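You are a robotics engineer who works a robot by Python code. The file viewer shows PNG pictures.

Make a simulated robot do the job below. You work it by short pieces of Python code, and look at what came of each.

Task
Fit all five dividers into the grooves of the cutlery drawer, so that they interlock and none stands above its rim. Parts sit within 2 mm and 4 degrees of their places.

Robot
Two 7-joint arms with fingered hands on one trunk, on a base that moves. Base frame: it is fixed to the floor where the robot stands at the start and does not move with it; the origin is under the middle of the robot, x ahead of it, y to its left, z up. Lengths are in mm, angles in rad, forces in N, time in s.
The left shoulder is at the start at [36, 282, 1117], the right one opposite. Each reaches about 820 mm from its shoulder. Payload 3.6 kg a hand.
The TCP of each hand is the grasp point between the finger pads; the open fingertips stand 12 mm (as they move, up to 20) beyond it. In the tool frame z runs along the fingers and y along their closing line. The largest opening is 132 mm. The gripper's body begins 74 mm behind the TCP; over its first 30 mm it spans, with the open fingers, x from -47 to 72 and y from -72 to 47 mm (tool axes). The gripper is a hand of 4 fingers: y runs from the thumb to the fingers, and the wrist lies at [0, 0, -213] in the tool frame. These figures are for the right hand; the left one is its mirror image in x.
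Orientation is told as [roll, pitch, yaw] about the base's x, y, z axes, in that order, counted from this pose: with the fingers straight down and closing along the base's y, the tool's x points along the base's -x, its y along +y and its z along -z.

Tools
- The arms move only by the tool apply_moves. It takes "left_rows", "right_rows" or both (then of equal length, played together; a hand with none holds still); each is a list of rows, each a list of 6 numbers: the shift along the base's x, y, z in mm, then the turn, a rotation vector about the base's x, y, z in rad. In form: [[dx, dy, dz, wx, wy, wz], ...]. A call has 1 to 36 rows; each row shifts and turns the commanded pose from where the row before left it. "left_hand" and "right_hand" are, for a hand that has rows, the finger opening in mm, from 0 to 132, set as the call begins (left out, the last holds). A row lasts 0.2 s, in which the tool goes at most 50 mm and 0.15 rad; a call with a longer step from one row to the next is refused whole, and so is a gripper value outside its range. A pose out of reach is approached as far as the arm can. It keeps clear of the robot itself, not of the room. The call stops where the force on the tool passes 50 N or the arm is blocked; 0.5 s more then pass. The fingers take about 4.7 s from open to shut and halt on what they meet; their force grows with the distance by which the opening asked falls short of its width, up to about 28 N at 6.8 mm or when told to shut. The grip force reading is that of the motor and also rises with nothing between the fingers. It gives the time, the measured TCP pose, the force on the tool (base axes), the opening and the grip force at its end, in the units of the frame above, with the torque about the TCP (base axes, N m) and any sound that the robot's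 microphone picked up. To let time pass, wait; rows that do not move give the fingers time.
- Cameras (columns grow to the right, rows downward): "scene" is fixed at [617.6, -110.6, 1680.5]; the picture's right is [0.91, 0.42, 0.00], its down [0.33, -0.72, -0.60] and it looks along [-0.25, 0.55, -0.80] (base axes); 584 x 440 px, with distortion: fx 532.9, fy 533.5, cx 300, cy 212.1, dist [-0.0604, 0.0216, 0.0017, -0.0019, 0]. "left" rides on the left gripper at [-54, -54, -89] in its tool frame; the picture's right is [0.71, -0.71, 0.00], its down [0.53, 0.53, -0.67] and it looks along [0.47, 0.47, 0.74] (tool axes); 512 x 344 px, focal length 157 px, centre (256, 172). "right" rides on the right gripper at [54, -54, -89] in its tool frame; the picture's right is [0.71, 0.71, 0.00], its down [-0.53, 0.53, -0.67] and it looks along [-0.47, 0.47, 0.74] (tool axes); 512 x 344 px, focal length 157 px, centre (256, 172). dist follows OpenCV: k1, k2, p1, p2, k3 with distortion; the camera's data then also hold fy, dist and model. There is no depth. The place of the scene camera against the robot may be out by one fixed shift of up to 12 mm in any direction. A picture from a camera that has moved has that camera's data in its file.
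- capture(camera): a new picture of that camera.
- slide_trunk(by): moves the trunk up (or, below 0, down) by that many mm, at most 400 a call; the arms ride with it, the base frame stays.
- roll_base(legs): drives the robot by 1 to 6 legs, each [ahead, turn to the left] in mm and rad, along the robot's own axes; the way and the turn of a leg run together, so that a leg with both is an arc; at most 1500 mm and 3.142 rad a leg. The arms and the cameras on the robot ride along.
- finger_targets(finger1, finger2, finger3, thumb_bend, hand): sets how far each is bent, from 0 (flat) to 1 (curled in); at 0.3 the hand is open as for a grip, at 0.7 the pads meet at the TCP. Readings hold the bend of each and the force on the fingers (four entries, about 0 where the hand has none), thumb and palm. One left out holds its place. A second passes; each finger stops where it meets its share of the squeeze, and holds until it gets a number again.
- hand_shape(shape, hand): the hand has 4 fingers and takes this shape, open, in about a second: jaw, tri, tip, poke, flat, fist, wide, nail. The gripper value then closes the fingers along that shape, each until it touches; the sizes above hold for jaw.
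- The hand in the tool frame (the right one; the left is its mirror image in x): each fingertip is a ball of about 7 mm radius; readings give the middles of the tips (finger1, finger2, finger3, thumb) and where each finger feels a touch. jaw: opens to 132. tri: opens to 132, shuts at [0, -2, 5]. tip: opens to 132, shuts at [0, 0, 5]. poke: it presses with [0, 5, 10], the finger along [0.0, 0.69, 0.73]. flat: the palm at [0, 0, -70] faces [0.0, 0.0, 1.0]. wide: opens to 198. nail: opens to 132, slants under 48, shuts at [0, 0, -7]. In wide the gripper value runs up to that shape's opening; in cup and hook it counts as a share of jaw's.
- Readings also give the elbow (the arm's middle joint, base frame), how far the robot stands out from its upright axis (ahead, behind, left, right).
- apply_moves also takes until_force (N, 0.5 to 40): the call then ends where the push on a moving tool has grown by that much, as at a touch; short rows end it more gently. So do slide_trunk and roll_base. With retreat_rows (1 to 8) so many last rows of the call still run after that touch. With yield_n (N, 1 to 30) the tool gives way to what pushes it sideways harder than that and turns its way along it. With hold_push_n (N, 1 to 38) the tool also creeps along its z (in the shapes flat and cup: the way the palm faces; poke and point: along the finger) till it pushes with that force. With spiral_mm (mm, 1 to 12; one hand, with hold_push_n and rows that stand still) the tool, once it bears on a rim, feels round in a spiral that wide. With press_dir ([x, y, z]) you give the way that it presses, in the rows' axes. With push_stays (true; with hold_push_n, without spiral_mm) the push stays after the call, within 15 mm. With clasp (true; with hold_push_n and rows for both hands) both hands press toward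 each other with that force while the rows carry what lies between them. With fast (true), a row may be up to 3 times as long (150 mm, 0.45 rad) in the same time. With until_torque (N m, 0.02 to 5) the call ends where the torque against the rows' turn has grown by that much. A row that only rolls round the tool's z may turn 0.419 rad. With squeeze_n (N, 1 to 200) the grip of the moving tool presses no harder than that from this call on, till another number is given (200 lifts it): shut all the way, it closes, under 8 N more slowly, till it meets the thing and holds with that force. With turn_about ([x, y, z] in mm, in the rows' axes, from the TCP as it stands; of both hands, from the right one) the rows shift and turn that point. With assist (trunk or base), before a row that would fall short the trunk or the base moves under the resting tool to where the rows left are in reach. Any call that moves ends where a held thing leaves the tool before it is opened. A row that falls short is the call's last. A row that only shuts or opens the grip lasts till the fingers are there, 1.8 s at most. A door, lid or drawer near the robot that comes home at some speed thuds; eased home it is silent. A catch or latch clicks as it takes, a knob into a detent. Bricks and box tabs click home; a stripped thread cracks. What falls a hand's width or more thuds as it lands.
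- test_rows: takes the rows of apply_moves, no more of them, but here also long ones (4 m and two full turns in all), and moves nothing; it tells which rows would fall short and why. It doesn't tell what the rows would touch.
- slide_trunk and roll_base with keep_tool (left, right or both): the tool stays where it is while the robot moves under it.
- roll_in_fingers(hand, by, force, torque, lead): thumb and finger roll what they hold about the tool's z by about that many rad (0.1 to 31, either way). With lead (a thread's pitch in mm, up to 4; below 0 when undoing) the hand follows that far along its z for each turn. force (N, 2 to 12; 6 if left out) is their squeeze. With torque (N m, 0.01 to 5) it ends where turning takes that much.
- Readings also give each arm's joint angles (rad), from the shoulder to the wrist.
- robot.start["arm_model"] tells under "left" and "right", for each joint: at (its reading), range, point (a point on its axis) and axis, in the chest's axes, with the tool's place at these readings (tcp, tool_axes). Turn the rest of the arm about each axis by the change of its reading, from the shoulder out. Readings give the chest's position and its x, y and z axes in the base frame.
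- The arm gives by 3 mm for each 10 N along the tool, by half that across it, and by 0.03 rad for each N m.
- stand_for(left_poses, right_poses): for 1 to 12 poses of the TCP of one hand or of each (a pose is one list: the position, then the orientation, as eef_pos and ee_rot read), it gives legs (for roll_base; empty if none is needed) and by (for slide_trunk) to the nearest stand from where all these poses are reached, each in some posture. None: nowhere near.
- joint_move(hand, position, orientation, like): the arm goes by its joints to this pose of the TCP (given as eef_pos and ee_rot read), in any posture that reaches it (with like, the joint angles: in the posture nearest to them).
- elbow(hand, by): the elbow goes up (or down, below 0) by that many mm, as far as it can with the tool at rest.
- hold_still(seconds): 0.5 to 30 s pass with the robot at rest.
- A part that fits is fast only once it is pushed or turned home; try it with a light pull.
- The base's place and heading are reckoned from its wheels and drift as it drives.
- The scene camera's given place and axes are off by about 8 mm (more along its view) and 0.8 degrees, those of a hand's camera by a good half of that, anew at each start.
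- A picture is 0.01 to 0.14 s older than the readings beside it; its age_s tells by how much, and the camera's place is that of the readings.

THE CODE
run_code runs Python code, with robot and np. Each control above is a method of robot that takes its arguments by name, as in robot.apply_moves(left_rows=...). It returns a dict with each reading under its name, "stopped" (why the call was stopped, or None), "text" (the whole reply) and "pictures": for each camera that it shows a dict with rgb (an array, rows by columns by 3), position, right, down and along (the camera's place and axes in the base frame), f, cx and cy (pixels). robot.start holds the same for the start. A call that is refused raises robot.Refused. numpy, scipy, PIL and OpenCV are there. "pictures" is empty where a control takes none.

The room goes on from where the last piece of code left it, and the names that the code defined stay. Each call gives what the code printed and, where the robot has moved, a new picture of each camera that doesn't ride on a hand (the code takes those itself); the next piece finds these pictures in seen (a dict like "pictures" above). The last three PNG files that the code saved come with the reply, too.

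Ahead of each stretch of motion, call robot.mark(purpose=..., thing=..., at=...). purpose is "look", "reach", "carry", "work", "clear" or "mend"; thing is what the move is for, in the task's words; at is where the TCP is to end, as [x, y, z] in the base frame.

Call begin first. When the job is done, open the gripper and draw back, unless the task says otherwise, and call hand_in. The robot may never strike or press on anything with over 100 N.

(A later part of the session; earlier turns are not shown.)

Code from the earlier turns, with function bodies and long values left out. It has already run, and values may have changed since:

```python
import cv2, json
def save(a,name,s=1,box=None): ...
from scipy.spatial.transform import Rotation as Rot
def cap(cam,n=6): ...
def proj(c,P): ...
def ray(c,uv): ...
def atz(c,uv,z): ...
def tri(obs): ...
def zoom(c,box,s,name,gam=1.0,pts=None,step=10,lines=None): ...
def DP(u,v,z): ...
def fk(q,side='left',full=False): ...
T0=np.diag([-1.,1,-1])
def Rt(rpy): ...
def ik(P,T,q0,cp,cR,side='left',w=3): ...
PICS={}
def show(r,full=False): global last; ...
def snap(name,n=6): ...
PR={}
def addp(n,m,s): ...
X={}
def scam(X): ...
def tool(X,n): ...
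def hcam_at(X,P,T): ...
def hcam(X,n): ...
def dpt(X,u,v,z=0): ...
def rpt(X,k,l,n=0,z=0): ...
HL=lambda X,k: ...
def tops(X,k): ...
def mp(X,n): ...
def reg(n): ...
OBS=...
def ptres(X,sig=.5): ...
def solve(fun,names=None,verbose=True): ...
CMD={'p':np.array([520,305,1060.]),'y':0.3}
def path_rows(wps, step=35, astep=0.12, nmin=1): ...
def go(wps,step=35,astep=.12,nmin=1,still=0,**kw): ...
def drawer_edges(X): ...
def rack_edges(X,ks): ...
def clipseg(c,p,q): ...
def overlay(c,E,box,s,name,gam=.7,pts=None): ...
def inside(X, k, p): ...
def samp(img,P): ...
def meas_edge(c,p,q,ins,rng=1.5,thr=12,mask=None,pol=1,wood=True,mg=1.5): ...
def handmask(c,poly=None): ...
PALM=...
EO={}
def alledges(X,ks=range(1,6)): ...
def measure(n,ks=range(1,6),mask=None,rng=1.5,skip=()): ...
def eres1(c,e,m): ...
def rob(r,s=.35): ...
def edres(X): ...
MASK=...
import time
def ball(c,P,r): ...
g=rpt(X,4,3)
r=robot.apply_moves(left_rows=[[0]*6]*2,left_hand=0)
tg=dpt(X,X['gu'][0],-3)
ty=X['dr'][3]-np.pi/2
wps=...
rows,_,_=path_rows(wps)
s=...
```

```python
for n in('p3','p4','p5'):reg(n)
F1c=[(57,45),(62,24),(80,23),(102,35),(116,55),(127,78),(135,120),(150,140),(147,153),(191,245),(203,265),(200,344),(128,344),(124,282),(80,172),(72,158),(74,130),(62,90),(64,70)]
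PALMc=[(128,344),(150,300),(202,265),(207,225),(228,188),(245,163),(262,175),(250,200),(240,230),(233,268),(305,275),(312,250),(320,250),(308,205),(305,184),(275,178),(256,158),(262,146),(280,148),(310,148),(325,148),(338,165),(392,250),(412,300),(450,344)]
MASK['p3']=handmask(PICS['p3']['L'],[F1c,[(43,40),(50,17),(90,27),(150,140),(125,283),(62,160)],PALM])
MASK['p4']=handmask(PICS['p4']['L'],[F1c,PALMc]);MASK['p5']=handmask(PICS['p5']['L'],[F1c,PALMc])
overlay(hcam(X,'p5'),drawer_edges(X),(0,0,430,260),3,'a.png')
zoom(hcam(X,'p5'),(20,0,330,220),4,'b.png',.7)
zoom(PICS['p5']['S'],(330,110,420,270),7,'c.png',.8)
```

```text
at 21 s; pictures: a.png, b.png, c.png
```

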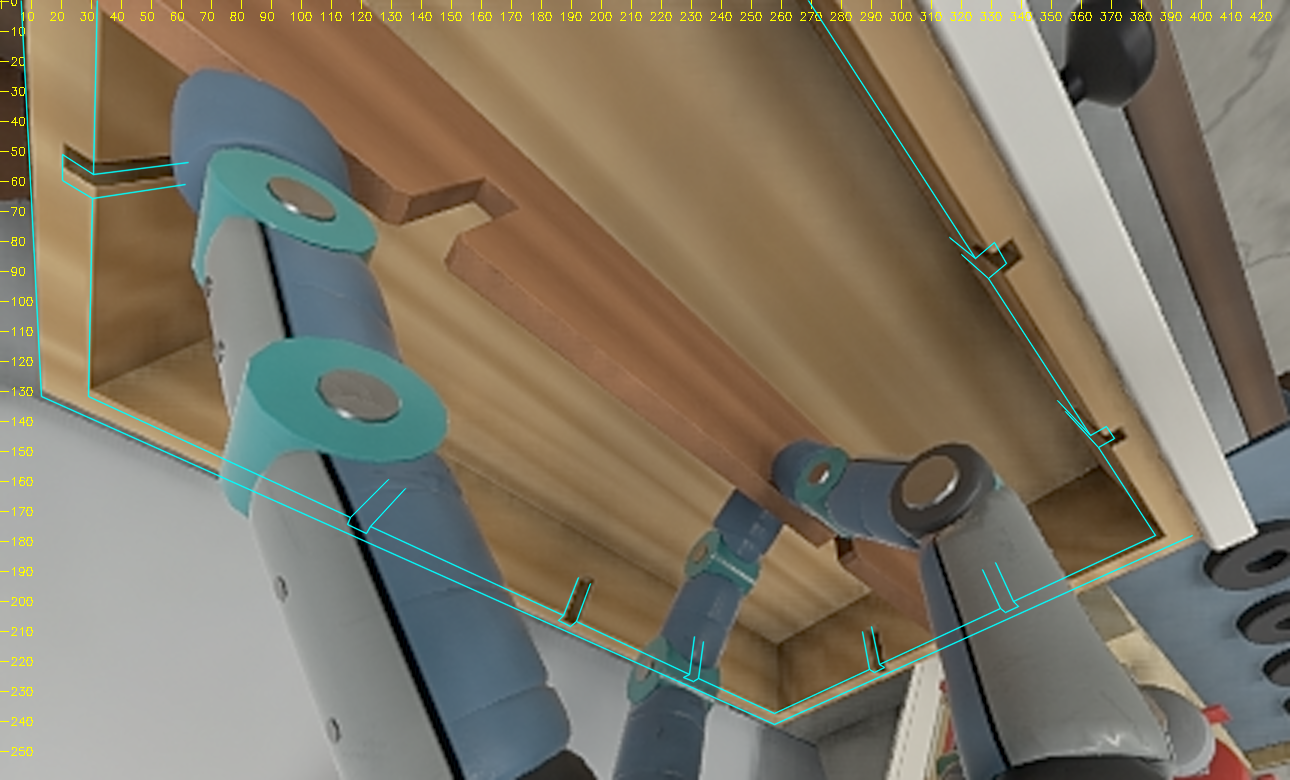

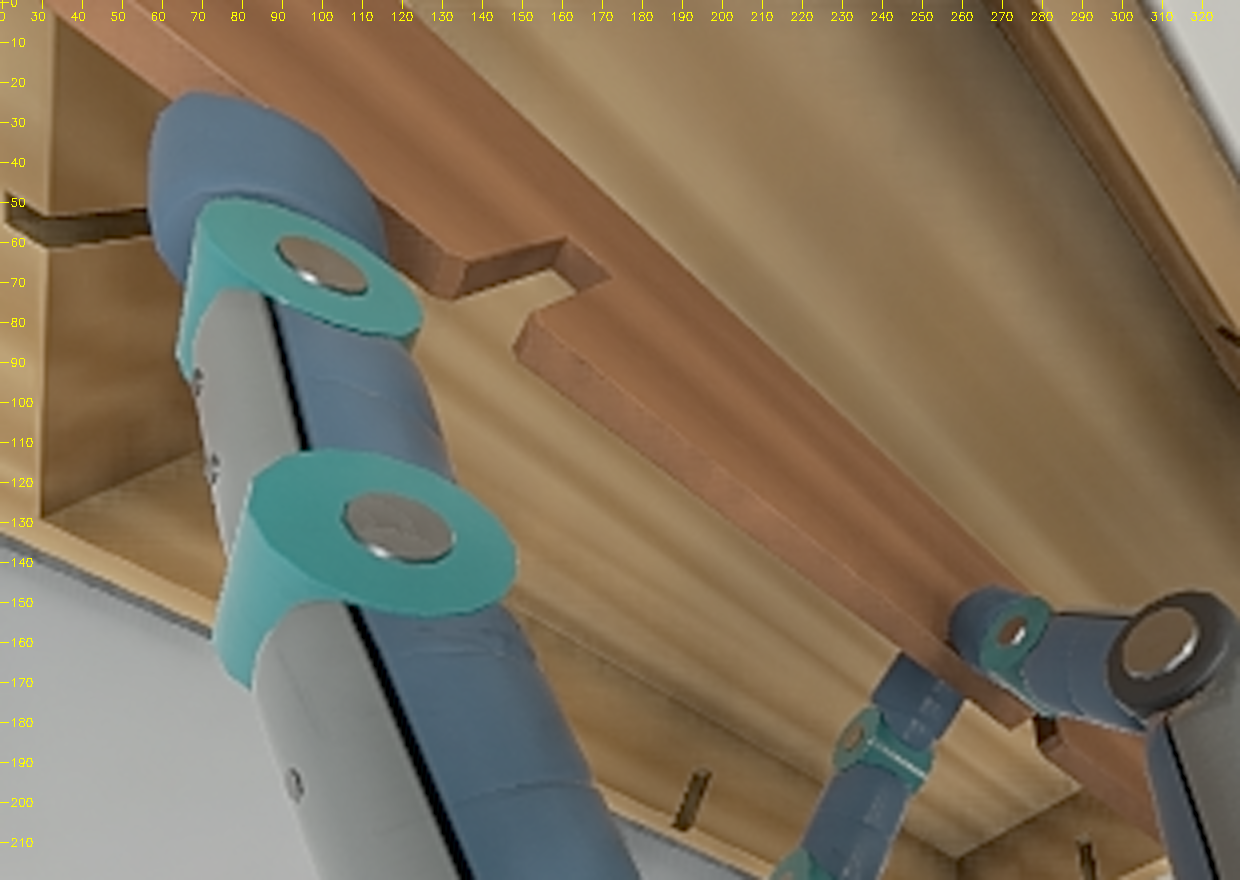

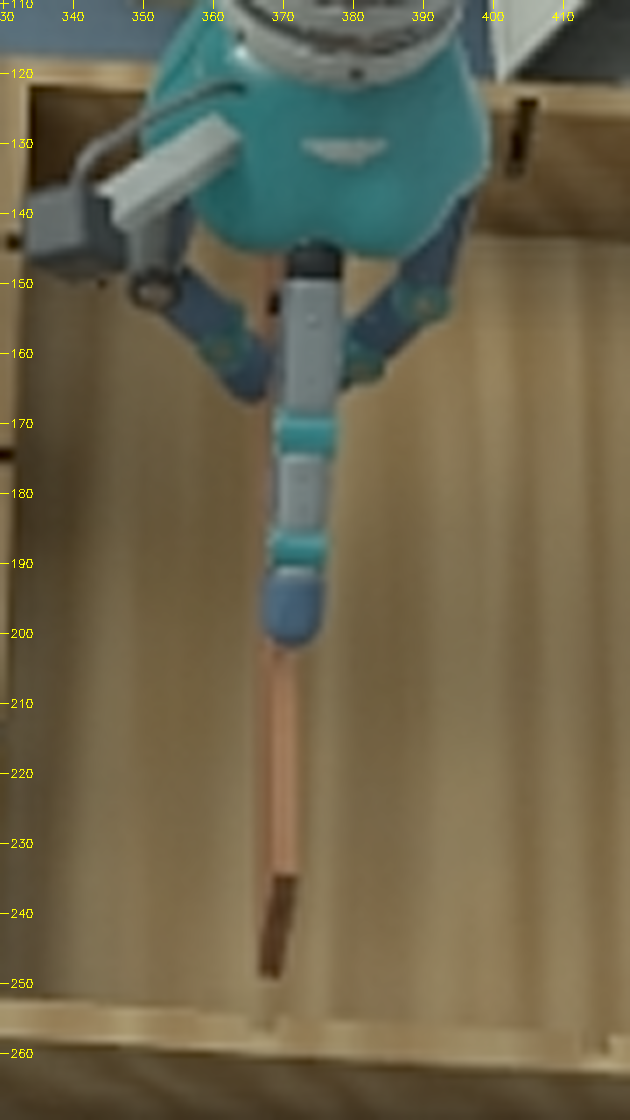

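```python
OBS['p5']={'iNR':(29.7,129.5),'oNR':(13.7,130),'iFL':(387.7,178.5),'iFR':(259.5,237.3),'gN2':(26.5,54.5),'gL2':(334,85.5),'gL3':(370,145.7),'gR2':(189.7,206.3)}
solve(lambda X:np.r_[ptres(X,.6),edres(X)],verbose=['M'])
for it in range(2):
    measure('p5',ks=[],mask=MASK['p5'],skip=('inN0','gsN0','gbN0'));measure('p3',ks=[1,2,3,5],mask=MASK['p3'],rng=2);measure('p4',ks=[1,2,3,5],mask=MASK['p4'],rng=2)
    solve(lambda X:np.r_[ptres(X,.6),edres(X)],verbose=bool(it))
for n in EO:
    if n!='S':print(n,X['e_'+n][:3],X['e_'+n][3:]*1000)
```

```text
rms 0.29248455081302743
M [0.1046, 3.5332, 0.4051, -0.0025, 0.0014, 0.0052] +- [0.6982, 0.6568, 2.8243, 0.0009, 0.001, 0.0023]
rms 0.2941824961864984
S [-5.0222, 6.2876, 3.6588, 0.0065, -0.0001, -0.0101] +- [1.6364, 1.0889, 3.0528, 0.0009, 0.0011, 0.0021]
M [0.0592, 4.5313, 0.4808, -0.002, 0.0007, 0.0042] +- [0.6121, 0.5131, 2.8233, 0.0006, 0.0007, 0.0021]
dr [500.1674, 595.3715, 886.7407, 0.3513] +- [0.4357, 0.5021, 2.8437, 0.0021]
dim [120.1337, 170.0571, 11.5853, 5.7664, 7.3697] +- [0.1765, 0.2729, 0.052, 0.0777, 0.1368]
gu [-49.8087, 35.037] +- [0.6381, 0.1082]
gv [-84.6799, 15.1713, 99.9207] +- [0.2108, 0.1516, 0.2453]
zt [882.6747] +- [2.8441]
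hl [124.7492, 175.1642] +- [0.2135, 0.3923]
th [5.7443] +- [0.0285]
d1 [575.5112, 371.5395, 0.3775] +- [0.4603, 0.4245, 0.0021]
d2 [589.8094, 336.3903, 0.3775] +- [0.6457, 0.4668, 0.0021]
d3 [603.5382, 300.9268, 0.3772] +- [0.5461, 0.456, 0.0021]
d4 [617.6932, 265.5831, 0.377] +- [0.6151, 0.4858, 0.0021]
d5 [631.6232, 230.3439, 0.3769] +- [0.6553, 0.5206, 0.0021]
pp [-0.4162, -0.0138] +- [0.1236, 0.1429]
sw [6.7544] +- [0.0714]
gd [27.0] +- [5.0]
bias [0.063, 0.125] +- [0.0165, 0.0141]
s [ 0.2  -0.28 -0.04] [ 0.98  0.89 -0.47]
p0 [ 0.05 -0.16  0.29] [ 0.86 -0.62 -0.62]
p1 [-0.2  -0.02 -0.07] [-0.83  0.93 -0.23]
p2 [0.22 0.71 0.44] [-0.19  0.86 -0.41]
p5 [ 0.09  0.01 -0.63] [-1.31 -1.13  3.82]
p3 [ 0.67 -0.59  0.18] [ 0.04 -1.28  0.01]
p4 [-0.84  0.04 -0.2 ] [-1.6   0.19 -2.58]
at 21 s; pictures: none, as the robot has not moved
```

```python
def cedge(c,p,q,rng=2,thr=8,mask=None,mg=1.5,wt=(1,1,1)):
    img=c['rgb'];H,Wd=img.shape[:2]
    ts=np.linspace(0,1,1200);P=p+ts[:,None]*(q-p);ok=(P-c['position'])@c['along']>15
    if ok.sum()<2:return None
    P=P[ok];ts=ts[ok];uv=proj(c,P);sl=np.r_[0,np.cumsum(np.linalg.norm(np.diff(uv,axis=0),axis=1))]
    if sl[-1]<2*mg:return None
    out=[];off=np.arange(-rng-1.5,rng+1.51,.125);n_=max(1,int((sl[-1]-2*mg)/1.5))
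    for s_ in mg+(np.arange(n_)+.5)/n_*(sl[-1]-2*mg):
        i=min(max(np.searchsorted(sl,s_),1),len(sl)-2);x=uv[i]
        if not(3<x[0]<Wd-4 and 3<x[1]<H-4):continue
        if mask is not None and mask[int(round(x[1])),int(round(x[0]))]:continue
        d=uv[i+1]-uv[i-1];d/=np.linalg.norm(d);n=np.array([-d[1],d[0]])
        pr=np.mean([samp(img,x+off[:,None]*n+t*d) for t in(-.7,0,.7)],0)*wt
        g=np.linalg.norm(pr[8:]-pr[:-8],axis=1);o=off[4:-4];m=np.abs(o)<=rng;j=np.argmax(np.where(m,g,-999))
        if g[j]<thr or abs(o[j])>=rng-.01:continue
        w=np.clip(g-.5*g[j],0,None)*(np.abs(o-o[j])<1.01);oo=(w*o).sum()/w.sum()
        out.append((ts[i],*(x+oo*n),*n))
    return np.array(out) if out else None
addp('dv',[54,27,6.6,27,5.3],[2,2,.5,3,.7]) # height, slot depth, slot width, ear depth, ear width
def hframe(X,h,n):
    P,T=tool(X,n);v=X[h];return P+T@v[:3],T@T0@Rot.from_rotvec(v[3:]).as_matrix()
def div_edges(X,hl,top,bot,side=-1):
    H,sd,sw,ed,ew=X['dv'];t=2.95;E={};h=sw/2;s=side
    br=[-hl]+[x for u in sorted(top) for x in(u-h-1.5,u+h+1.5)]+[hl]
    for i in range(len(br)//2):
        E['tn%d'%i]=((br[2*i],s*t,0),(br[2*i+1],s*t,0));E['tf%d'%i]=((br[2*i],-s*t,0),(br[2*i+1],-s*t,0))
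    br=[-hl+ew+2]+[x for u in sorted(bot) for x in(u-h-1.5,u+h+1.5)]+[hl-ew-2]
    for i in range(len(br)//2):E['bn%d'%i]=((br[2*i],s*t,-H),(br[2*i+1],s*t,-H))
    for i,u in enumerate(sorted(top)):
        E['sb%d'%i]=((u-h,s*t,-sd),(u+h,s*t,-sd))
        for q in(-1,1):E['sv%d%+d'%(i,q)]=((u+q*h,s*t,-2),(u+q*h,s*t,-sd))
    for i,u in enumerate(sorted(bot)):
        E['ub%d'%i]=((u-h,s*t,-H+sd),(u+h,s*t,-H+sd))
        for q in(-1,1):E['uv%d%+d'%(i,q)]=((u+q*h,s*t,-H+2),(u+q*h,s*t,-H+sd))
    for q in(-1,1):
        E['et%+d'%q]=((q*hl,-t,0),(q*hl,t,0));E['ev%+d'%q]=((q*hl,s*t,0),(q*hl,s*t,-ed));E['ef%+d'%q]=((q*hl,-s*t,0),(q*hl,-s*t,-ed))
        E['lv%+d'%q]=((q*(hl-ew),s*t,-ed-3),(q*(hl-ew),s*t,-H+2));E['lf%+d'%q]=((q*(hl-ew),-s*t,-ed-7),(q*(hl-ew),-s*t,-H+2));E['lb%+d'%q]=((q*(hl-ew),-t,-H),(q*(hl-ew),t,-H))
    return {k:np.array(v,float) for k,v in E.items()}
def held_edges(X,h,n,spec,side=-1):
    P,R=hframe(X,h,n);return {k:(P+R@e[0],P+R@e[1]) for k,e in div_edges(X,*spec,side).items()}
def camof(X,n,w):
    if w=='L':return hcam(X,n)
    c=scam(X);c['rgb']=PICS[n]['S']['rgb'];return c
HO={}
def hside(X,h,n,w):
    P,R=hframe(X,h,n);return 1 if (camof(X,n,w)['position']-P)@R[:,1]>0 else -1
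def hmeas(h,n,w,spec,keys,rng=2,mask=None,thr=8):
    c=camof(X,n,w);sd=hside(X,h,n,w);E=held_edges(X,h,n,spec,sd);o={}
    for k in keys:
        m=cedge(c,*E[k],rng=rng,mask=mask,thr=thr,mg=1.5 if w=='L' else 1.2)
        if m is not None:o[k]=m
    HO[(h,n,w)]=(spec,sd,o)
def hres(X,keys=None):
    out=[np.zeros(0)]
    for (h,n,w),(spec,sd,o) in HO.items():
        if not o or (keys is not None and (h,n,w) not in keys):continue
        E=held_edges(X,h,n,spec,sd);c=camof(X,n,w)
        P=np.concatenate([E[k][0]+m[:,:1]*(E[k][1]-E[k][0]) for k,m in o.items()]);M=np.concatenate(list(o.values()))
        wt=np.concatenate([np.full(len(m),1/np.sqrt(.3**2+.12**2*len(m))) for m in o.values()])
        out.append(wt*rob(((proj(c,P)-M[:,1:3])*M[:,3:5]).sum(1),.5))
    return np.concatenate(out)
def hrep(key):
    h,n,w=key;spec,sd,o=HO[key];E=held_edges(X,h,n,spec,sd);c=camof(X,n,w)
    print(key,{k:(len(m),round(float(np.median(eres1(c,E[k],m))),2)) for k,m in o.items()})
def toD(X,P):
    x,y,z,t=X['dr'];return Rot.from_euler('z',-t).apply(np.array(P)-[x,y,z])
def where(h,n,hl):
    P,R=hframe(X,h,n);H=X['dv'][0]
    for l in(-hl,0,hl):print(' l',l,'top',toD(X,P+R@[l,0,0]),'bottom',toD(X,P+R@[l,0,-H]))
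SP4=(175,[-100,-15,85],[])
addp('h4',[3,0,-3.5,0,0,0],[3,2,2,.05,.02,.02])
cl={(88.3,-3,-27):(161,59.2),(81.7,-3,-27):(172.6,68.9),(89.3,-3,0):(133.9,63.9),(80.7,-3,0):(154.1,80.1),(80.7,3,0):(148.7,89),(-10.7,3,0):(272.5,181.3)}
def f(X):
    P,R=hframe(X,'h4','p5');return ((proj(hcam(X,'p5'),P+np.array(list(cl))@R.T)-np.array(list(cl.values())))/.7).ravel()
solve(f,['h4'])
KL4=['tn2','tf2','tn3','tf3','tf1','bn0','sb2','sv2-1','sv2+1']
ms=np.ones((440,584),bool);ms[204:252,355:385]=0
for it in range(2):
    hmeas('h4','p5','L',SP4,KL4,mask=MASK['p5'],rng=2.5-it);hmeas('h4','p5','S',SP4,['tn3','tf3','et+1','lb+1','ef+1','lf+1','lv+1'],mask=ms,rng=1.5)
    solve(hres,['h4','dv'])
for k in HO:hrep(k)
where('h4','p5',175)
overlay(hcam(X,'p5'),held_edges(X,'h4','p5',SP4),(20,0,330,220),4,'a.png')
overlay(camof(X,'p5','S'),{**held_edges(X,'h4','p5',SP4),**drawer_edges(X)},(340,140,400,270),9,'b.png')
```

```text
rms 0.4299882488913675
h4 [5.0483, -0.3476, -4.0669, 0.0426, -0.0138, -0.0007] +- [0.2952, 0.51, 0.5968, 0.0143, 0.0093, 0.0077]
rms 0.2230154292046809
h4 [5.1451, -0.3337, -5.7208, 0.032, -0.0048, -0.0074] +- [0.1039, 0.3948, 0.6544, 0.0055, 0.0046, 0.0026]
dv [53.6333, 26.3194, 6.9161, 26.9943, 5.3765] +- [0.9114, 0.4355, 0.0988, 2.9958, 0.6237]
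rms 0.22590418835186893
h4 [5.1371, -0.3252, -5.7319, 0.0313, -0.0044, -0.0074] +- [0.1023, 0.3909, 0.6536, 0.0055, 0.0046, 0.0026]
dv [53.5171, 26.3031, 6.9112, 26.9989, 5.4201] +- [0.9043, 0.4299, 0.0999, 3.0, 0.6209]
('h4', 'p5', 'L') {'tn2': (72, -0.29), 'tf2': (81, 0.1), 'tn3': (30, -0.02), 'tf3': (22, -0.03), 'tf1': (15, -0.01), 'bn0': (137, -0.0), 'sb2': (8, 0.01), 'sv2-1': (10, -0.02), 'sv2+1': (13, 0.0)}
('h4', 'p5', 'S') {'tn3': (18, 0.04), 'tf3': (19, -0.19), 'et+1': (1, -0.44), 'lb+1': (1, 0.03), 'ef+1': (4, 0.11), 'lf+1': (2, 0.13), 'lv+1': (3, -0.32)}
 l -175 top [-49.52 176.65  65.52] bottom [-47.76 176.32  12.03]
 l 0 top [-50.58   1.66  66.56] bottom [-48.82   1.33  13.07]
 l 175 top [ -51.65 -173.34   67.59] bottom [ -49.89 -173.66   14.11]
at 21 s; pictures: a.png, b.png
```

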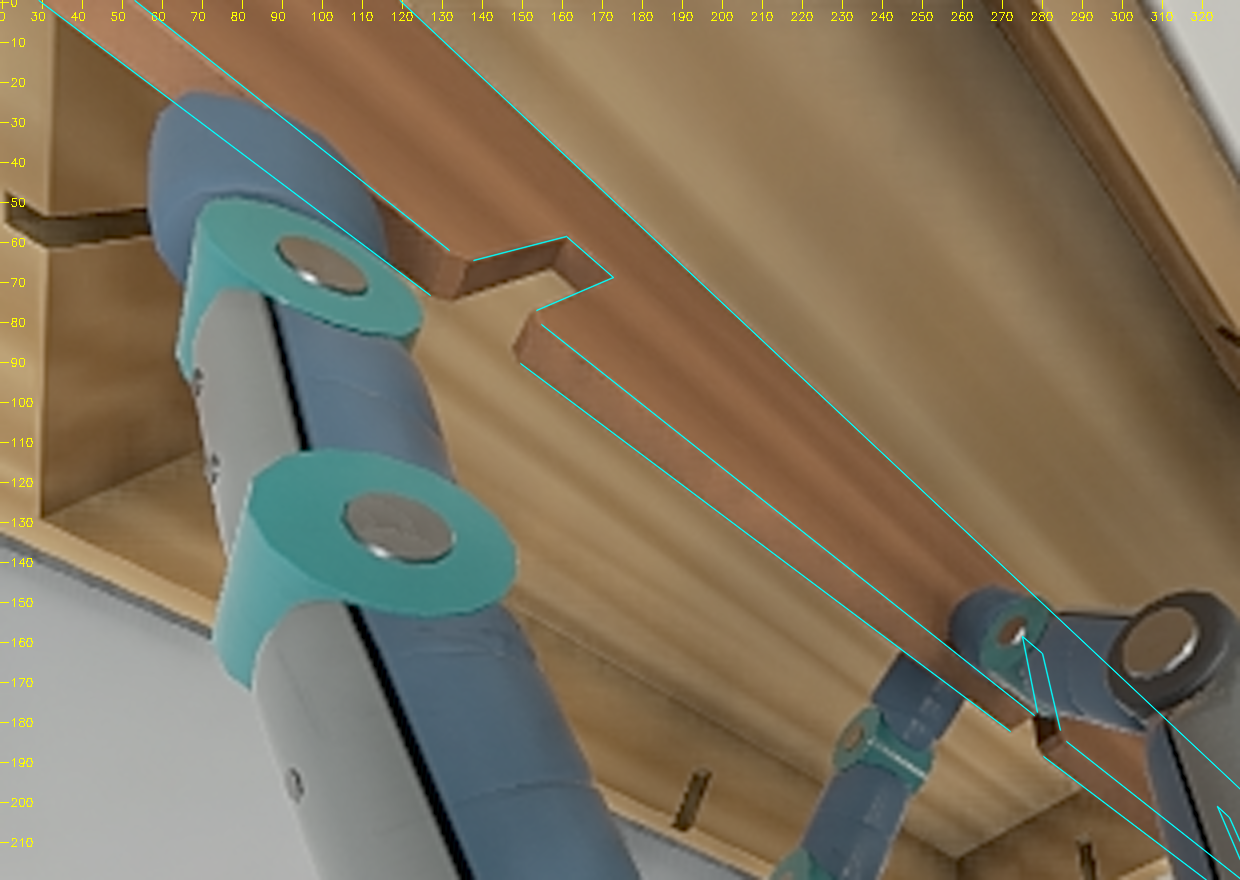

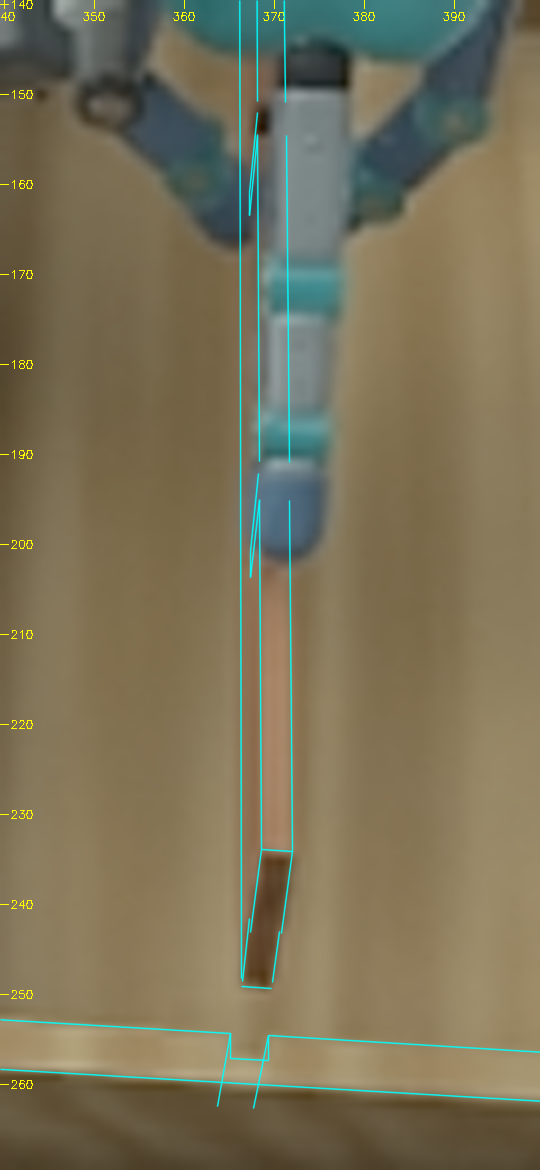

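```python
_hf=hframe
def hframe(X,h,n):
    if h[0]=='r':
        k=int(h[1]);return rpt(X,k,0),Rot.from_euler('z',X['d%d'%k][2]).as_matrix()
    P,T=tool(X,n);v=X[h];return P+T@v[:3],T@T0@Rot.from_rotvec(v[3:]).as_matrix()
SP={4:SP4,2:(175,[],[-85,15,100]),1:(125,[35],[-50]),5:(125,[35],[-50]),3:(125,[-35],[50])}
E={}
for k in range(1,6):E.update({(k,n):e for n,e in held_edges(X,'r%d'%k,'p2',SP[k]).items()})
overlay(hcam(X,'p2'),E,(0,0,340,245),4,'a.png',.55)
overlay(camof(X,'p0','S'),E,(280,275,515,410),6,'b.png',.7)
zoom(hcam(X,'p2'),(0,20,80,80),14,'c.png',.7)
```

```text
at 21 s; pictures: a.png, b.png, c.png
```

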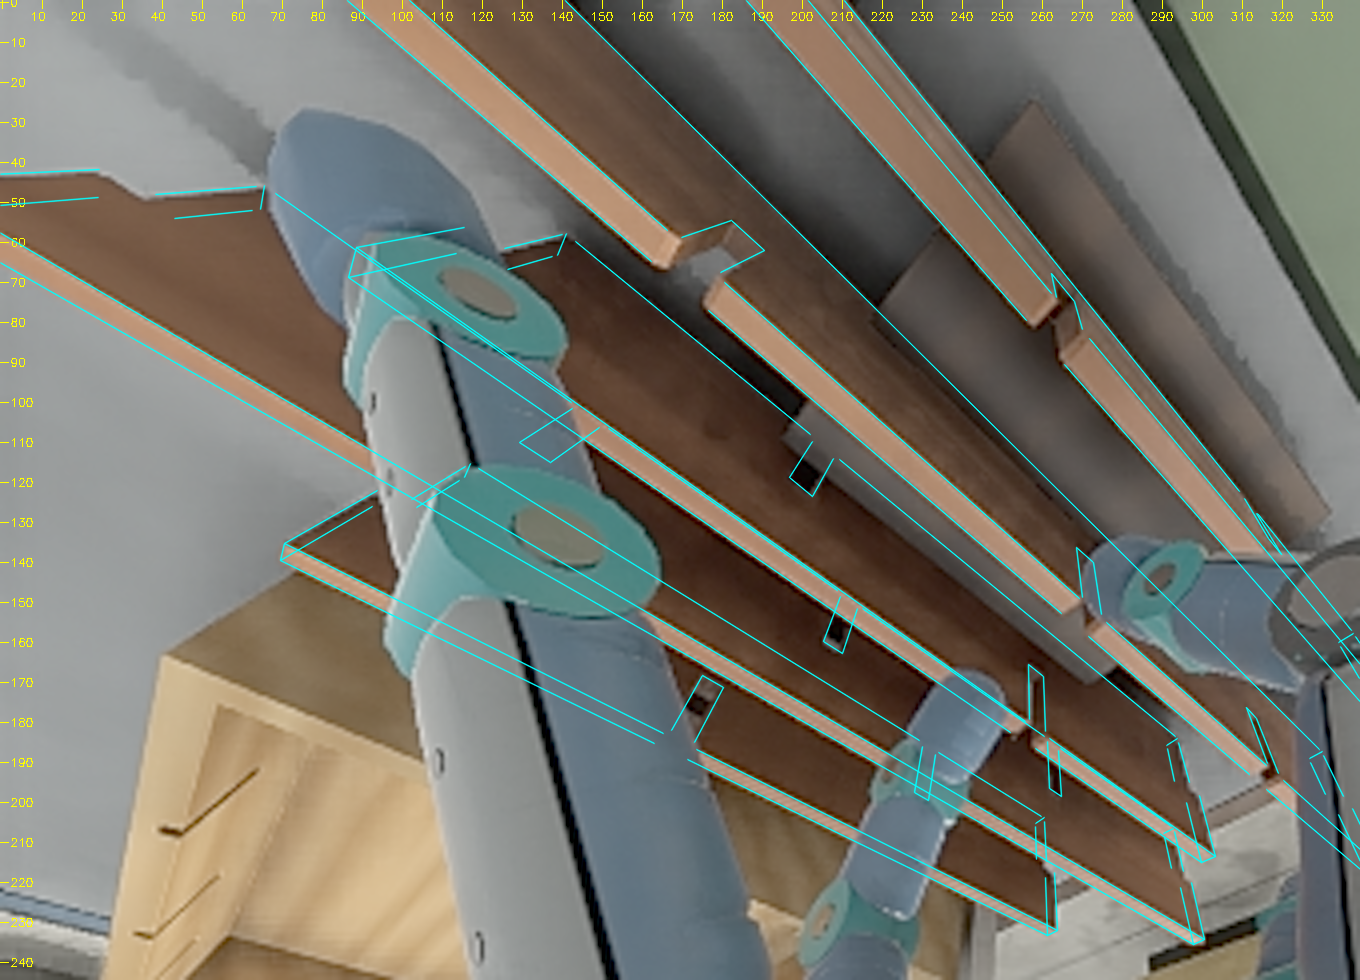

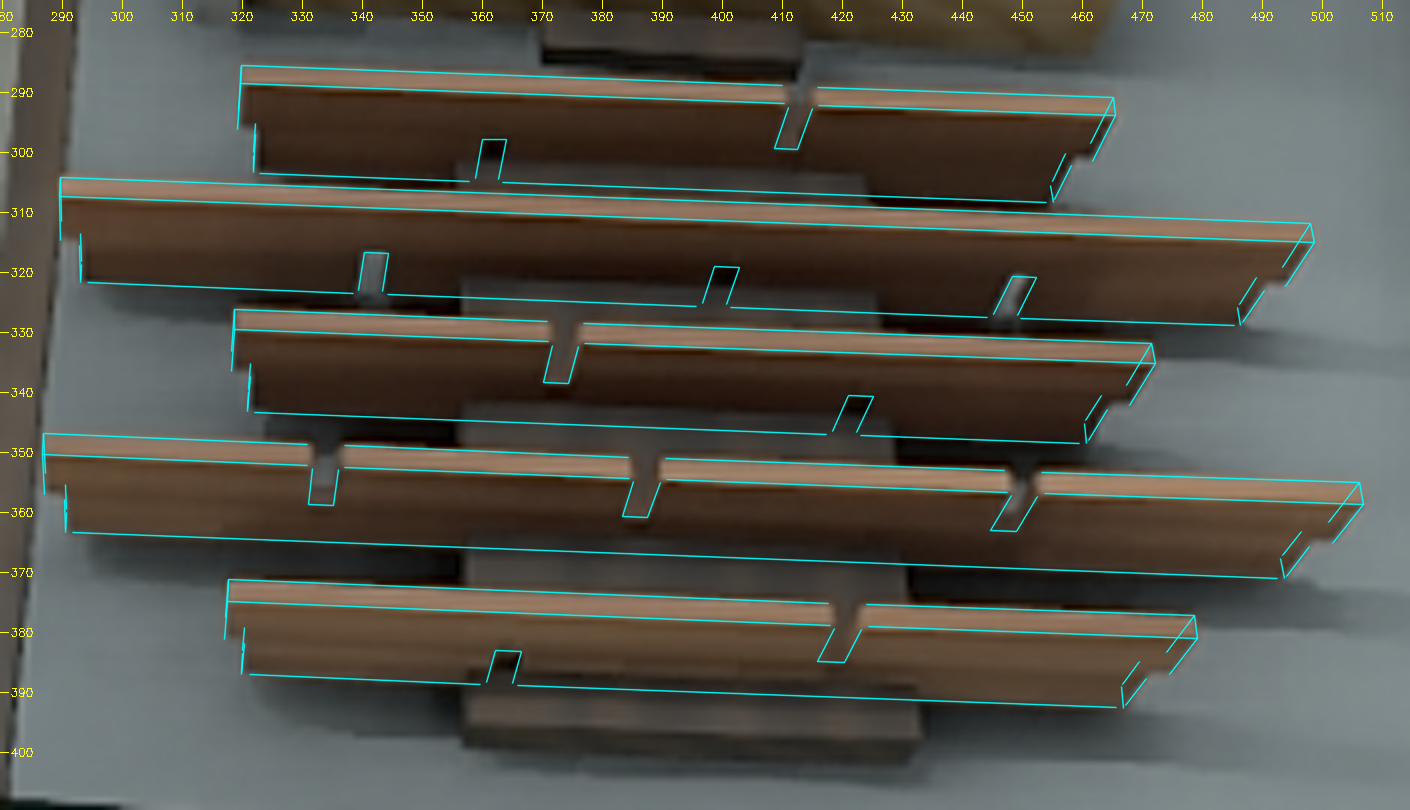

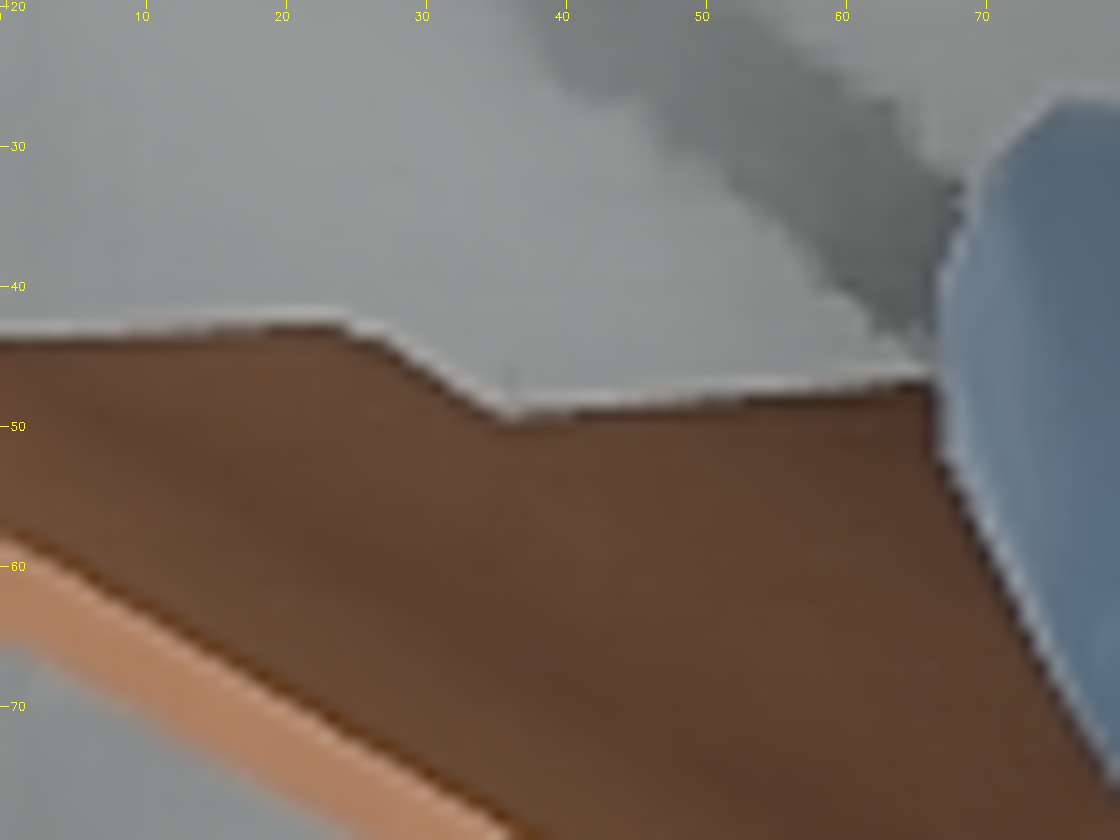

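```python
m_=np.zeros((440,584),bool);m_[:,352:436]=1
hmeas('r4','p0','S',SP[4],['bn0','lv+1','lv-1','ev+1','ev-1'],mask=m_,rng=1.5);hmeas('r5','p0','S',SP[5],['bn0','bn1','lv+1','lv-1','ev+1','ev-1'],mask=m_,rng=1.5)
hmeas('r2','p2','L',SP[2],['ev+1','lv+1'],mask=MASK['p2'])
PR['h4']=(np.array([3,0,-3,0,.001,0]),np.array([3,.5,.4,.05,.002,.02]))
allres=lambda X:np.r_[ptres(X,.8),edres(X),hres(X)]
t=time.time();solve(allres);print(time.time()-t)
for k in HO:hrep(k)
where('h4','p5',175)
for n in EO:
    if n!='S':print(n,X['e_'+n][:3],X['e_'+n][3:]*1000)
```

```text
rms 0.285600394147411
S [-4.7959, 6.6393, 0.7618, 0.0063, 0.0005, -0.0107] +- [1.4802, 0.8606, 1.0635, 0.0008, 0.001, 0.0018]
M [0.1207, 4.6919, 3.4874, -0.002, 0.0006, 0.0049] +- [0.5568, 0.36, 0.559, 0.0006, 0.0007, 0.0018]
dr [500.2742, 595.5423, 883.8029, 0.3506] +- [0.391, 0.4238, 0.5794, 0.0018]
dim [120.1476, 170.0735, 11.5751, 5.7916, 7.3828] +- [0.1237, 0.2104, 0.0505, 0.0759, 0.1366]
gu [-49.7806, 34.9961] +- [0.8392, 0.0998]
gv [-84.7441, 15.1547, 99.8978] +- [0.179, 0.1523, 0.2282]
zt [879.7336] +- [0.5813]
hl [124.7242, 174.9984] +- [0.1613, 0.3647]
th [5.7367] +- [0.0279]
d1 [575.4936, 371.6851, 0.3766] +- [0.4283, 0.3354, 0.0019]
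d2 [589.3353, 336.3581, 0.3767] +- [0.4578, 0.3263, 0.0019]
d3 [603.4815, 301.0618, 0.3764] +- [0.4998, 0.3454, 0.0018]
d4 [617.497, 265.6706, 0.3762] +- [0.5557, 0.3608, 0.0018]
d5 [631.5541, 230.486, 0.3762] +- [0.5921, 0.382, 0.0018]
pp [-0.4215, -0.0632] +- [0.1221, 0.1362]
sw [6.7501] +- [0.0709]
gd [27.0] +- [5.0]
bias [0.0678, 0.1289] +- [0.0165, 0.0141]
dv [53.3397, 26.2457, 6.9247, 27.0215, 5.6426] +- [0.3659, 0.3088, 0.1014, 2.9986, 0.1412]
h4 [5.113, -0.2769, -3.0603, 0.03, 0.0001, -0.0058] +- [0.483, 0.3703, 0.3961, 0.0033, 0.0018, 0.0021]
2.8036394119262695
('h4', 'p5', 'L') {'tn2': (72, -0.3), 'tf2': (81, 0.09), 'tn3': (30, -0.04), 'tf3': (22, 0.0), 'tf1': (15, -0.04), 'bn0': (137, 0.02), 'sb2': (8, 0.01), 'sv2-1': (10, -0.01), 'sv2+1': (13, 0.03)}
('h4', 'p5', 'S') {'tn3': (18, 0.04), 'tf3': (19, -0.18), 'et+1': (1, -0.21), 'lb+1': (1, -0.04), 'ef+1': (4, 0.06), 'lf+1': (2, 0.12), 'lv+1': (3, -0.33)}
('r4', 'p0', 'S') {'bn0': (73, 0.05), 'lv+1': (2, 0.06), 'lv-1': (1, 0.2), 'ev+1': (3, -0.05), 'ev-1': (2, -1.1)}
('r5', 'p0', 'S') {'bn0': (19, -0.15), 'bn1': (19, 0.06), 'lv+1': (2, -0.05), 'lv-1': (1, -0.11), 'ev+1': (3, -0.01), 'ev-1': (2, 0.23)}
('r2', 'p2', 'L') {'ev+1': (13, 0.01), 'lv+1': (14, -0.01)}
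 l -175 top [-50.12 176.57  66.59] bottom [-48.43 176.49  13.28]
 l 0 top [-50.78   1.57  66.84] bottom [-49.08   1.49  13.52]
 l 175 top [ -51.43 -173.43   67.08] bottom [ -49.74 -173.51   13.77]
s [ 0.25 -0.28 -0.03] [ 0.99  0.84 -0.39]
p0 [ 0.07 -0.1   0.27] [ 0.87 -0.7  -0.67]
p1 [-0.19 -0.04 -0.11] [-0.79  0.84 -0.28]
p2 [0.25 0.68 0.44] [-0.19  0.82 -0.4 ]
p5 [-0.02  0.07 -0.61] [-1.29 -1.23  3.79]
p3 [ 0.69 -0.63  0.2 ] [ 0.02 -1.32  0.04]
p4 [-0.81  0.01 -0.17] [-1.62  0.15 -2.54]
at 21 s; pictures: none, as the robot has not moved
```

```python
def corr(h,n,u,v,ztop,ang):
    # tool shift and turn that take the held divider to (u,v,top height) and heading ang in the drawer frame
    P,R=hframe(X,h,n);Pt,T=tool(X,n);Rd=Rot.from_euler('z',X['dr'][3]+ang).as_matrix();dR=Rd@R.T
    return dpt(X,u,v,ztop)+dR@(Pt-P)-Pt,Rot.from_matrix(dR).as_rotvec()
def mv(segs,**kw):
    rows=[]
    for d,w,n in segs:rows+=[[float(x)/n for x in(*d,*w)]]*n
    r=robot.apply_moves(left_rows=rows,**kw);show(r);return r
def heldmask(h,n,spec):
    c=hcam(X,n);P,R=hframe(X,h,n);m=np.zeros((344,512),np.uint8);hl=spec[0]
    pts=np.array([P+R@[l,t,z] for l in np.linspace(-hl,hl,30) for t in(-3,3) for z in(0,-54)]);pts=pts[(pts-c['position'])@c['along']>15]
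    cv2.fillConvexPoly(m,cv2.convexHull(proj(c,pts).astype(np.int32)),1);return cv2.dilate(m,np.ones((7,7),np.uint8))>0
def fitpic(n,h,hprev,spec,KL,KS,ms,skip=(),extra=None):
    addp('e_'+n,np.zeros(6),[1,1,1,.002,.002,.003])
    if h!=hprev:
        addp(h,X[hprev],[.7,.4,.4,.02,.002,.005])
    MASK[n]=handmask(PICS[n]['L'],[F1c,PALMc]);dm=MASK[n]|heldmask(h,n,spec)
    if extra is not None:dm=dm|extra(n)
    keep=dict(EO)
    for it in range(3):
        EO.clear();measure(n,ks=[],mask=dm,rng=[3,1.5,1.2][it],skip=skip)
        solve(edres,['e_'+n],False)
    ks=[(h,n,'L'),(h,n,'S')]
    for it in range(3):
        hmeas(h,n,'L',spec,KL,mask=MASK[n],rng=[4,2,1.3][it])
        if KS:hmeas(h,n,'S',spec,KS,mask=ms,rng=[1.5,1.2,1.0][it])
        solve(lambda X:np.r_[edres(X),hres(X,ks)],['e_'+n,h],it==2)
    E=alledges(X);c=hcam(X,n);print('e',X['e_'+n][:3],X['e_'+n][3:]*1000,{k:(len(m),round(float(np.median(eres1(c,E[k],m))),2)) for k,m in EO[n].items() if len(m)>3})
    EO.update(keep)
    for k in ks:
        if k in HO:hrep(k)
    where(h,n,spec[0])
d,w=corr('h4','p5',-50,0,56,-np.pi/2);print(d,w*1000)
mv([(d,w,3)])
s=snap('p6');ms=np.ones((440,584),bool);ms[207:253,355:385]=0
fitpic('p6','h4b','h4',SP4,KL4,['tn3','tf3','et+1','ef+1','lf+1'],ms)
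overlay(hcam(X,'p6'),{**held_edges(X,'h4b','p6',SP4),**drawer_edges(X)},(0,0,430,260),3,'a.png')
zoom(PICS['p6']['S'],(345,200,395,270),14,'b.png',.8)
```

```text
[  1.19  -1.23 -10.85] [-9.52 30.31  3.72]
t 21.7 stop None pos [457.0, 573.4, 937.2] rot [-0.031, 0.0, -1.216] F [-0.1, -0.4, -1.3] T [-0.01, -0.03, -0.02] w 2.6 g 28.0
    left_touch [[-93.4, -0.4, -3.2], [0.3, 3.6, 4.8], [93.9, 0.6, -3.6], [0.2, -2.9, 4.6]]
    left joints allow a turn about the tool's z of [0.349, -5.585]
rms 0.2373159149316594
h4b [5.1733, -0.3712, -3.185, 0.0306, -0.0005, -0.0058] +- [0.0858, 0.1687, 0.2578, 0.0021, 0.0016, 0.0011]
e [-1.08  0.03 -0.53] [-0.64 -0.35  0.33] {'inF0': (21, 0.14), 'inF1': (9, 0.16), 'inF2': (22, 0.16), 'outF': (40, 0.18), 'inN1': (36, 0.22), 'inN2': (45, -0.02), 'gsN1-1': (7, 0.23), 'gsN1+1': (7, 0.18), 'inR0': (41, 0.18), 'inR1': (4, -0.04), 'inR2': (9, 0.09), 'inR3': (11, 0.13), 'outR': (80, 0.08), 'inL1': (66, 0.16), 'inL2': (40, 0.01), 'inL3': (21, 0.14)}
('h4b', 'p6', 'L') {'tn2': (76, -0.28), 'tf2': (81, 0.07), 'tn3': (32, 0.44), 'tf3': (22, -0.06), 'tf1': (13, 0.0), 'bn0': (138, -0.02), 'sb2': (8, 0.01), 'sv2-1': (12, 0.05), 'sv2+1': (14, -0.02)}
('h4b', 'p6', 'S') {'tn3': (19, -0.18), 'tf3': (20, -0.12), 'et+1': (1, 0.02), 'ef+1': (4, 0.15), 'lf+1': (2, 0.07)}
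 l -175 top [-49.32 174.63  55.84] bottom [-49.34 174.57   2.5 ]
 l 0 top [-49.54  -0.37  56.06] bottom [-49.56  -0.43   2.72]
 l 175 top [ -49.76 -175.37   56.28] bottom [ -49.78 -175.43    2.94]
at 22 s; pictures: scene, a.png, b.png
```

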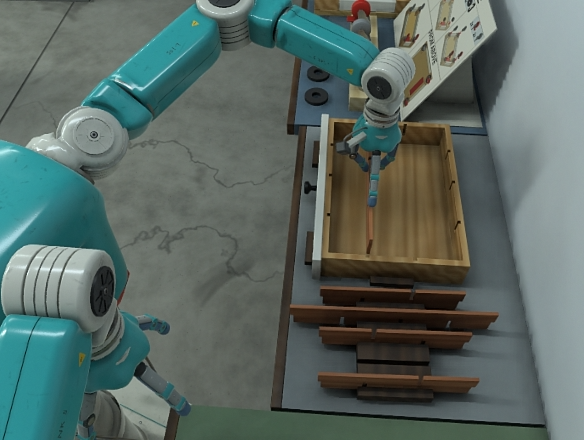

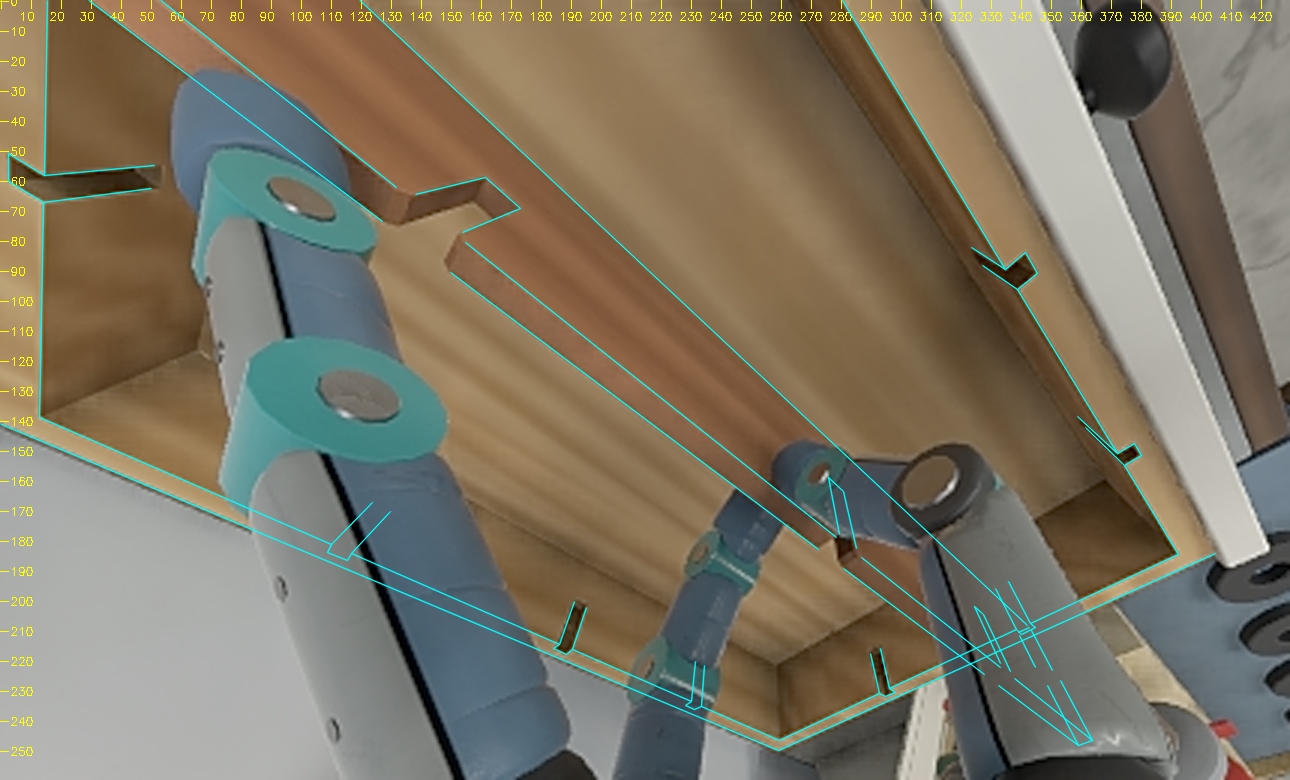

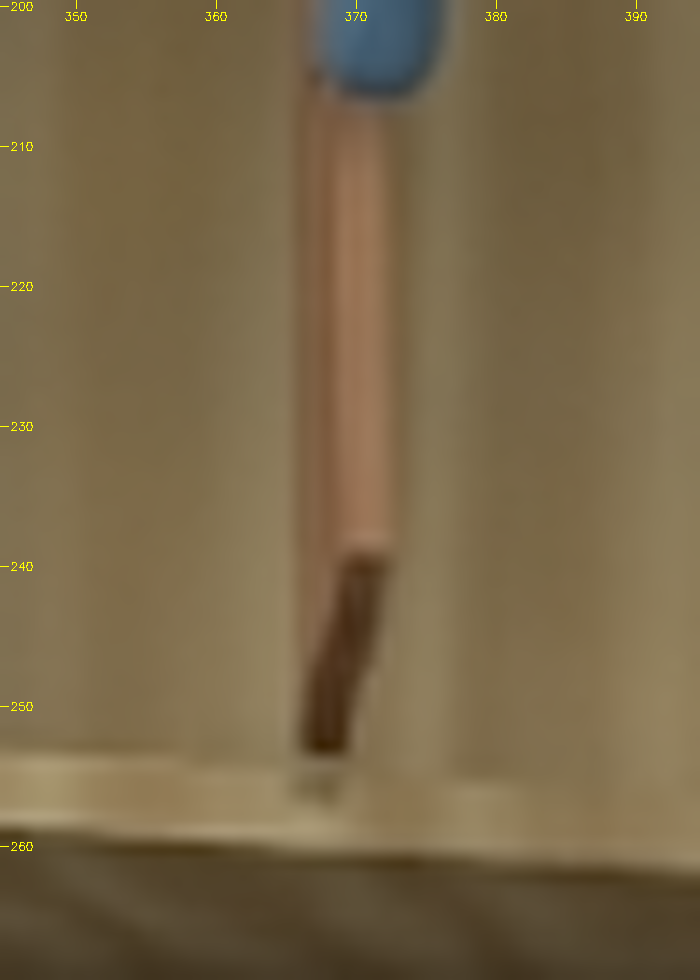

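```python
d,w=corr('h4b','p6',-50,0,55,-np.pi/2);print(d,w*1000)
Z3=np.zeros(3)
r=mv([(d,w,1),([0,0,-6],Z3,3),([0,0,-18],Z3,4)],until_force=3)
s=snap('p7');ms=np.ones((440,584),bool);ms[216:253,355:385]=0
fitpic('p7','h4c','h4b',SP4,KL4,['tn3','tf3','et+1','ef+1'],ms)
zoom(PICS['p7']['S'],(345,200,395,270),14,'b.png',.8)
```

```text
[-0.55  0.19 -1.06] [1.28 0.19 1.26]
t 23.7 stop None pos [456.9, 572.9, 913.0] rot [-0.029, 0.0, -1.215] F [0.0, 1.9, -0.7] T [-0.01, -0.02, 0.0] w 2.6 g 27.5
    left_touch [[-94.5, 0.2, -3.1], [0.0, 3.7, 4.4], [93.9, 0.8, -3.0], [0.3, -3.1, 3.6]]
    left joints allow a turn about the tool's z of [0.349, -5.585]
rms 0.25447435203701085
h4c [5.2227, -0.3179, -3.1437, 0.0295, -0.0002, -0.0053] +- [0.0924, 0.1695, 0.2633, 0.0021, 0.0016, 0.0011]
e [-0.62  0.82 -0.12] [-1.27  0.42  0.35] {'inF0': (23, 0.16), 'inF1': (9, 0.21), 'inF2': (23, 0.17), 'outF': (49, 0.2), 'inR0': (58, 0.14), 'inR2': (10, 0.06), 'inR3': (13, 0.16), 'outR': (16, 0.28), 'inL1': (71, 0.14), 'inL2': (43, 0.04), 'inL3': (21, 0.17), 'gsL1-1': (4, 0.17), 'gsL1+1': (4, 0.25), 'gbL1': (4, 0.25)}
('h4c', 'p7', 'L') {'tn2': (77, -0.29), 'tf2': (81, 0.15), 'tn3': (30, 0.12), 'tf3': (22, -0.04), 'tf1': (19, -0.01), 'bn0': (137, -0.03), 'sb2': (8, 0.07), 'sv2-1': (10, 0.07), 'sv2+1': (14, -0.06)}
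('h4c', 'p7', 'S') {'tn3': (19, -0.24), 'tf3': (20, 0.14), 'et+1': (1, 0.1), 'ef+1': (3, 0.23)}
 l -175 top [-49.11 174.84  31.98] bottom [-49.13 174.77 -21.36]
 l 0 top [-49.07  -0.16  32.22] bottom [-49.08  -0.23 -21.12]
 l 175 top [ -49.02 -175.16   32.46] bottom [ -49.04 -175.23  -20.88]
at 24 s; pictures: scene, b.png
```

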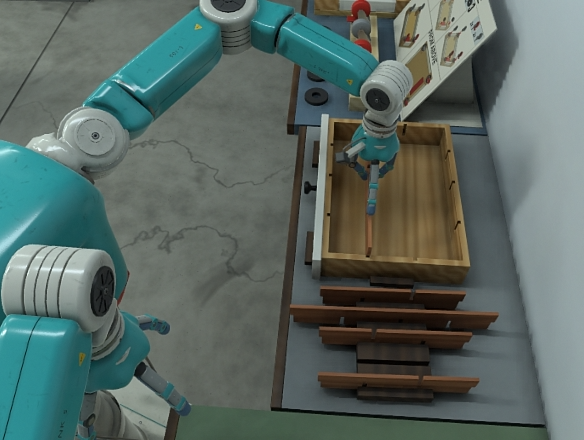

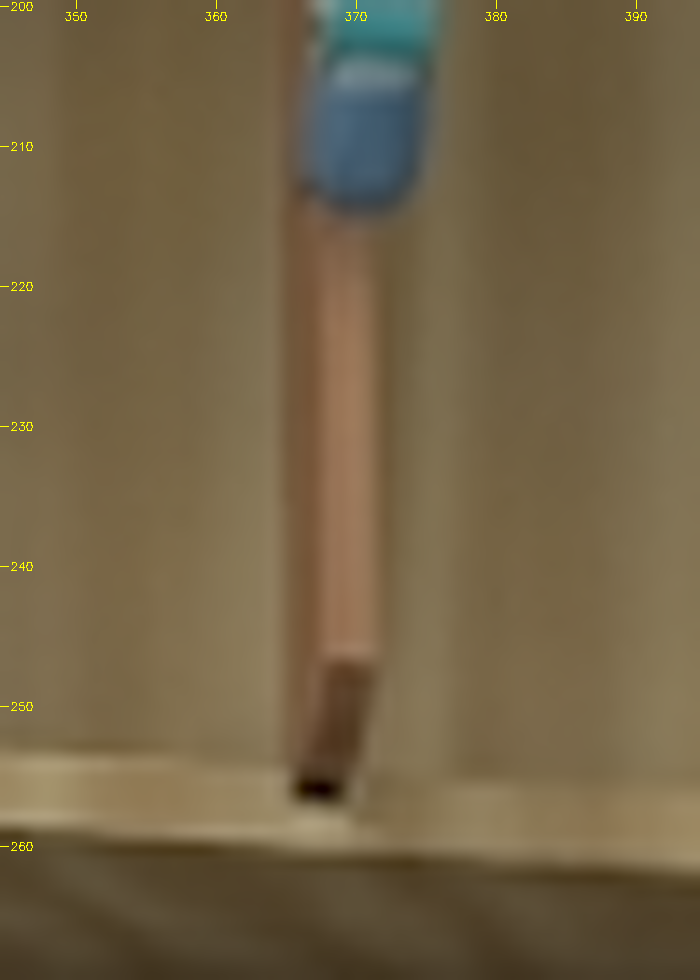

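```python
print(toD(X,atz(scam(X),(367.3,255.8),X['dr'][2])),toD(X,atz(scam(X),(366,122.6),X['dr'][2])))
d,w=corr('h4c','p7',-50,0,30,-np.pi/2);print(d,w*1000)
r=mv([(d,w,2),([0,0,-7],Z3,5),([0,0,-20],Z3,5),([0,0,-8],Z3,4)],until_force=5)
print(r['left_finger forces'])
s=snap('p8');save(s['L']['rgb'],'l.png',2)
zoom(PICS['p8']['S'],(345,200,395,270),14,'b.png',.8)
```

```text
[ -49.58 -172.87    0.  ] [-49.76 171.6    0.  ]
[-0.93 -0.17 -2.23] [ 1.39  0.13 -0.24]
t 27.6 stop stopped in row 16 (left hand): the force on the tool changed by as much as was asked; the commanded pose now lies on the row's line, as far along as the tool got pos [456.3, 572.9, 879.4] rot [-0.031, 0.003, -1.213] F [0.2, 1.3, 0.9] T [-0.11, -0.04, 0.01] w 2.6 g 27.9
    left_touch [[-94.6, 0.0, -3.0], [-0.3, 2.8, 4.8], [94.5, 0.7, -2.1], [-0.2, -2.9, 4.3]]
    left joints allow a turn about the tool's z of [0.349, -5.585]
    stopped in row 16 (left hand) the force on the tool changed by as much as was asked; the commanded pose now lies on the row's line, as far along as the tool got
[3.2, 25.5, 2.4, 0.1, 26.0, 0.1]
at 28 s; pictures: scene, l.png, b.png
```

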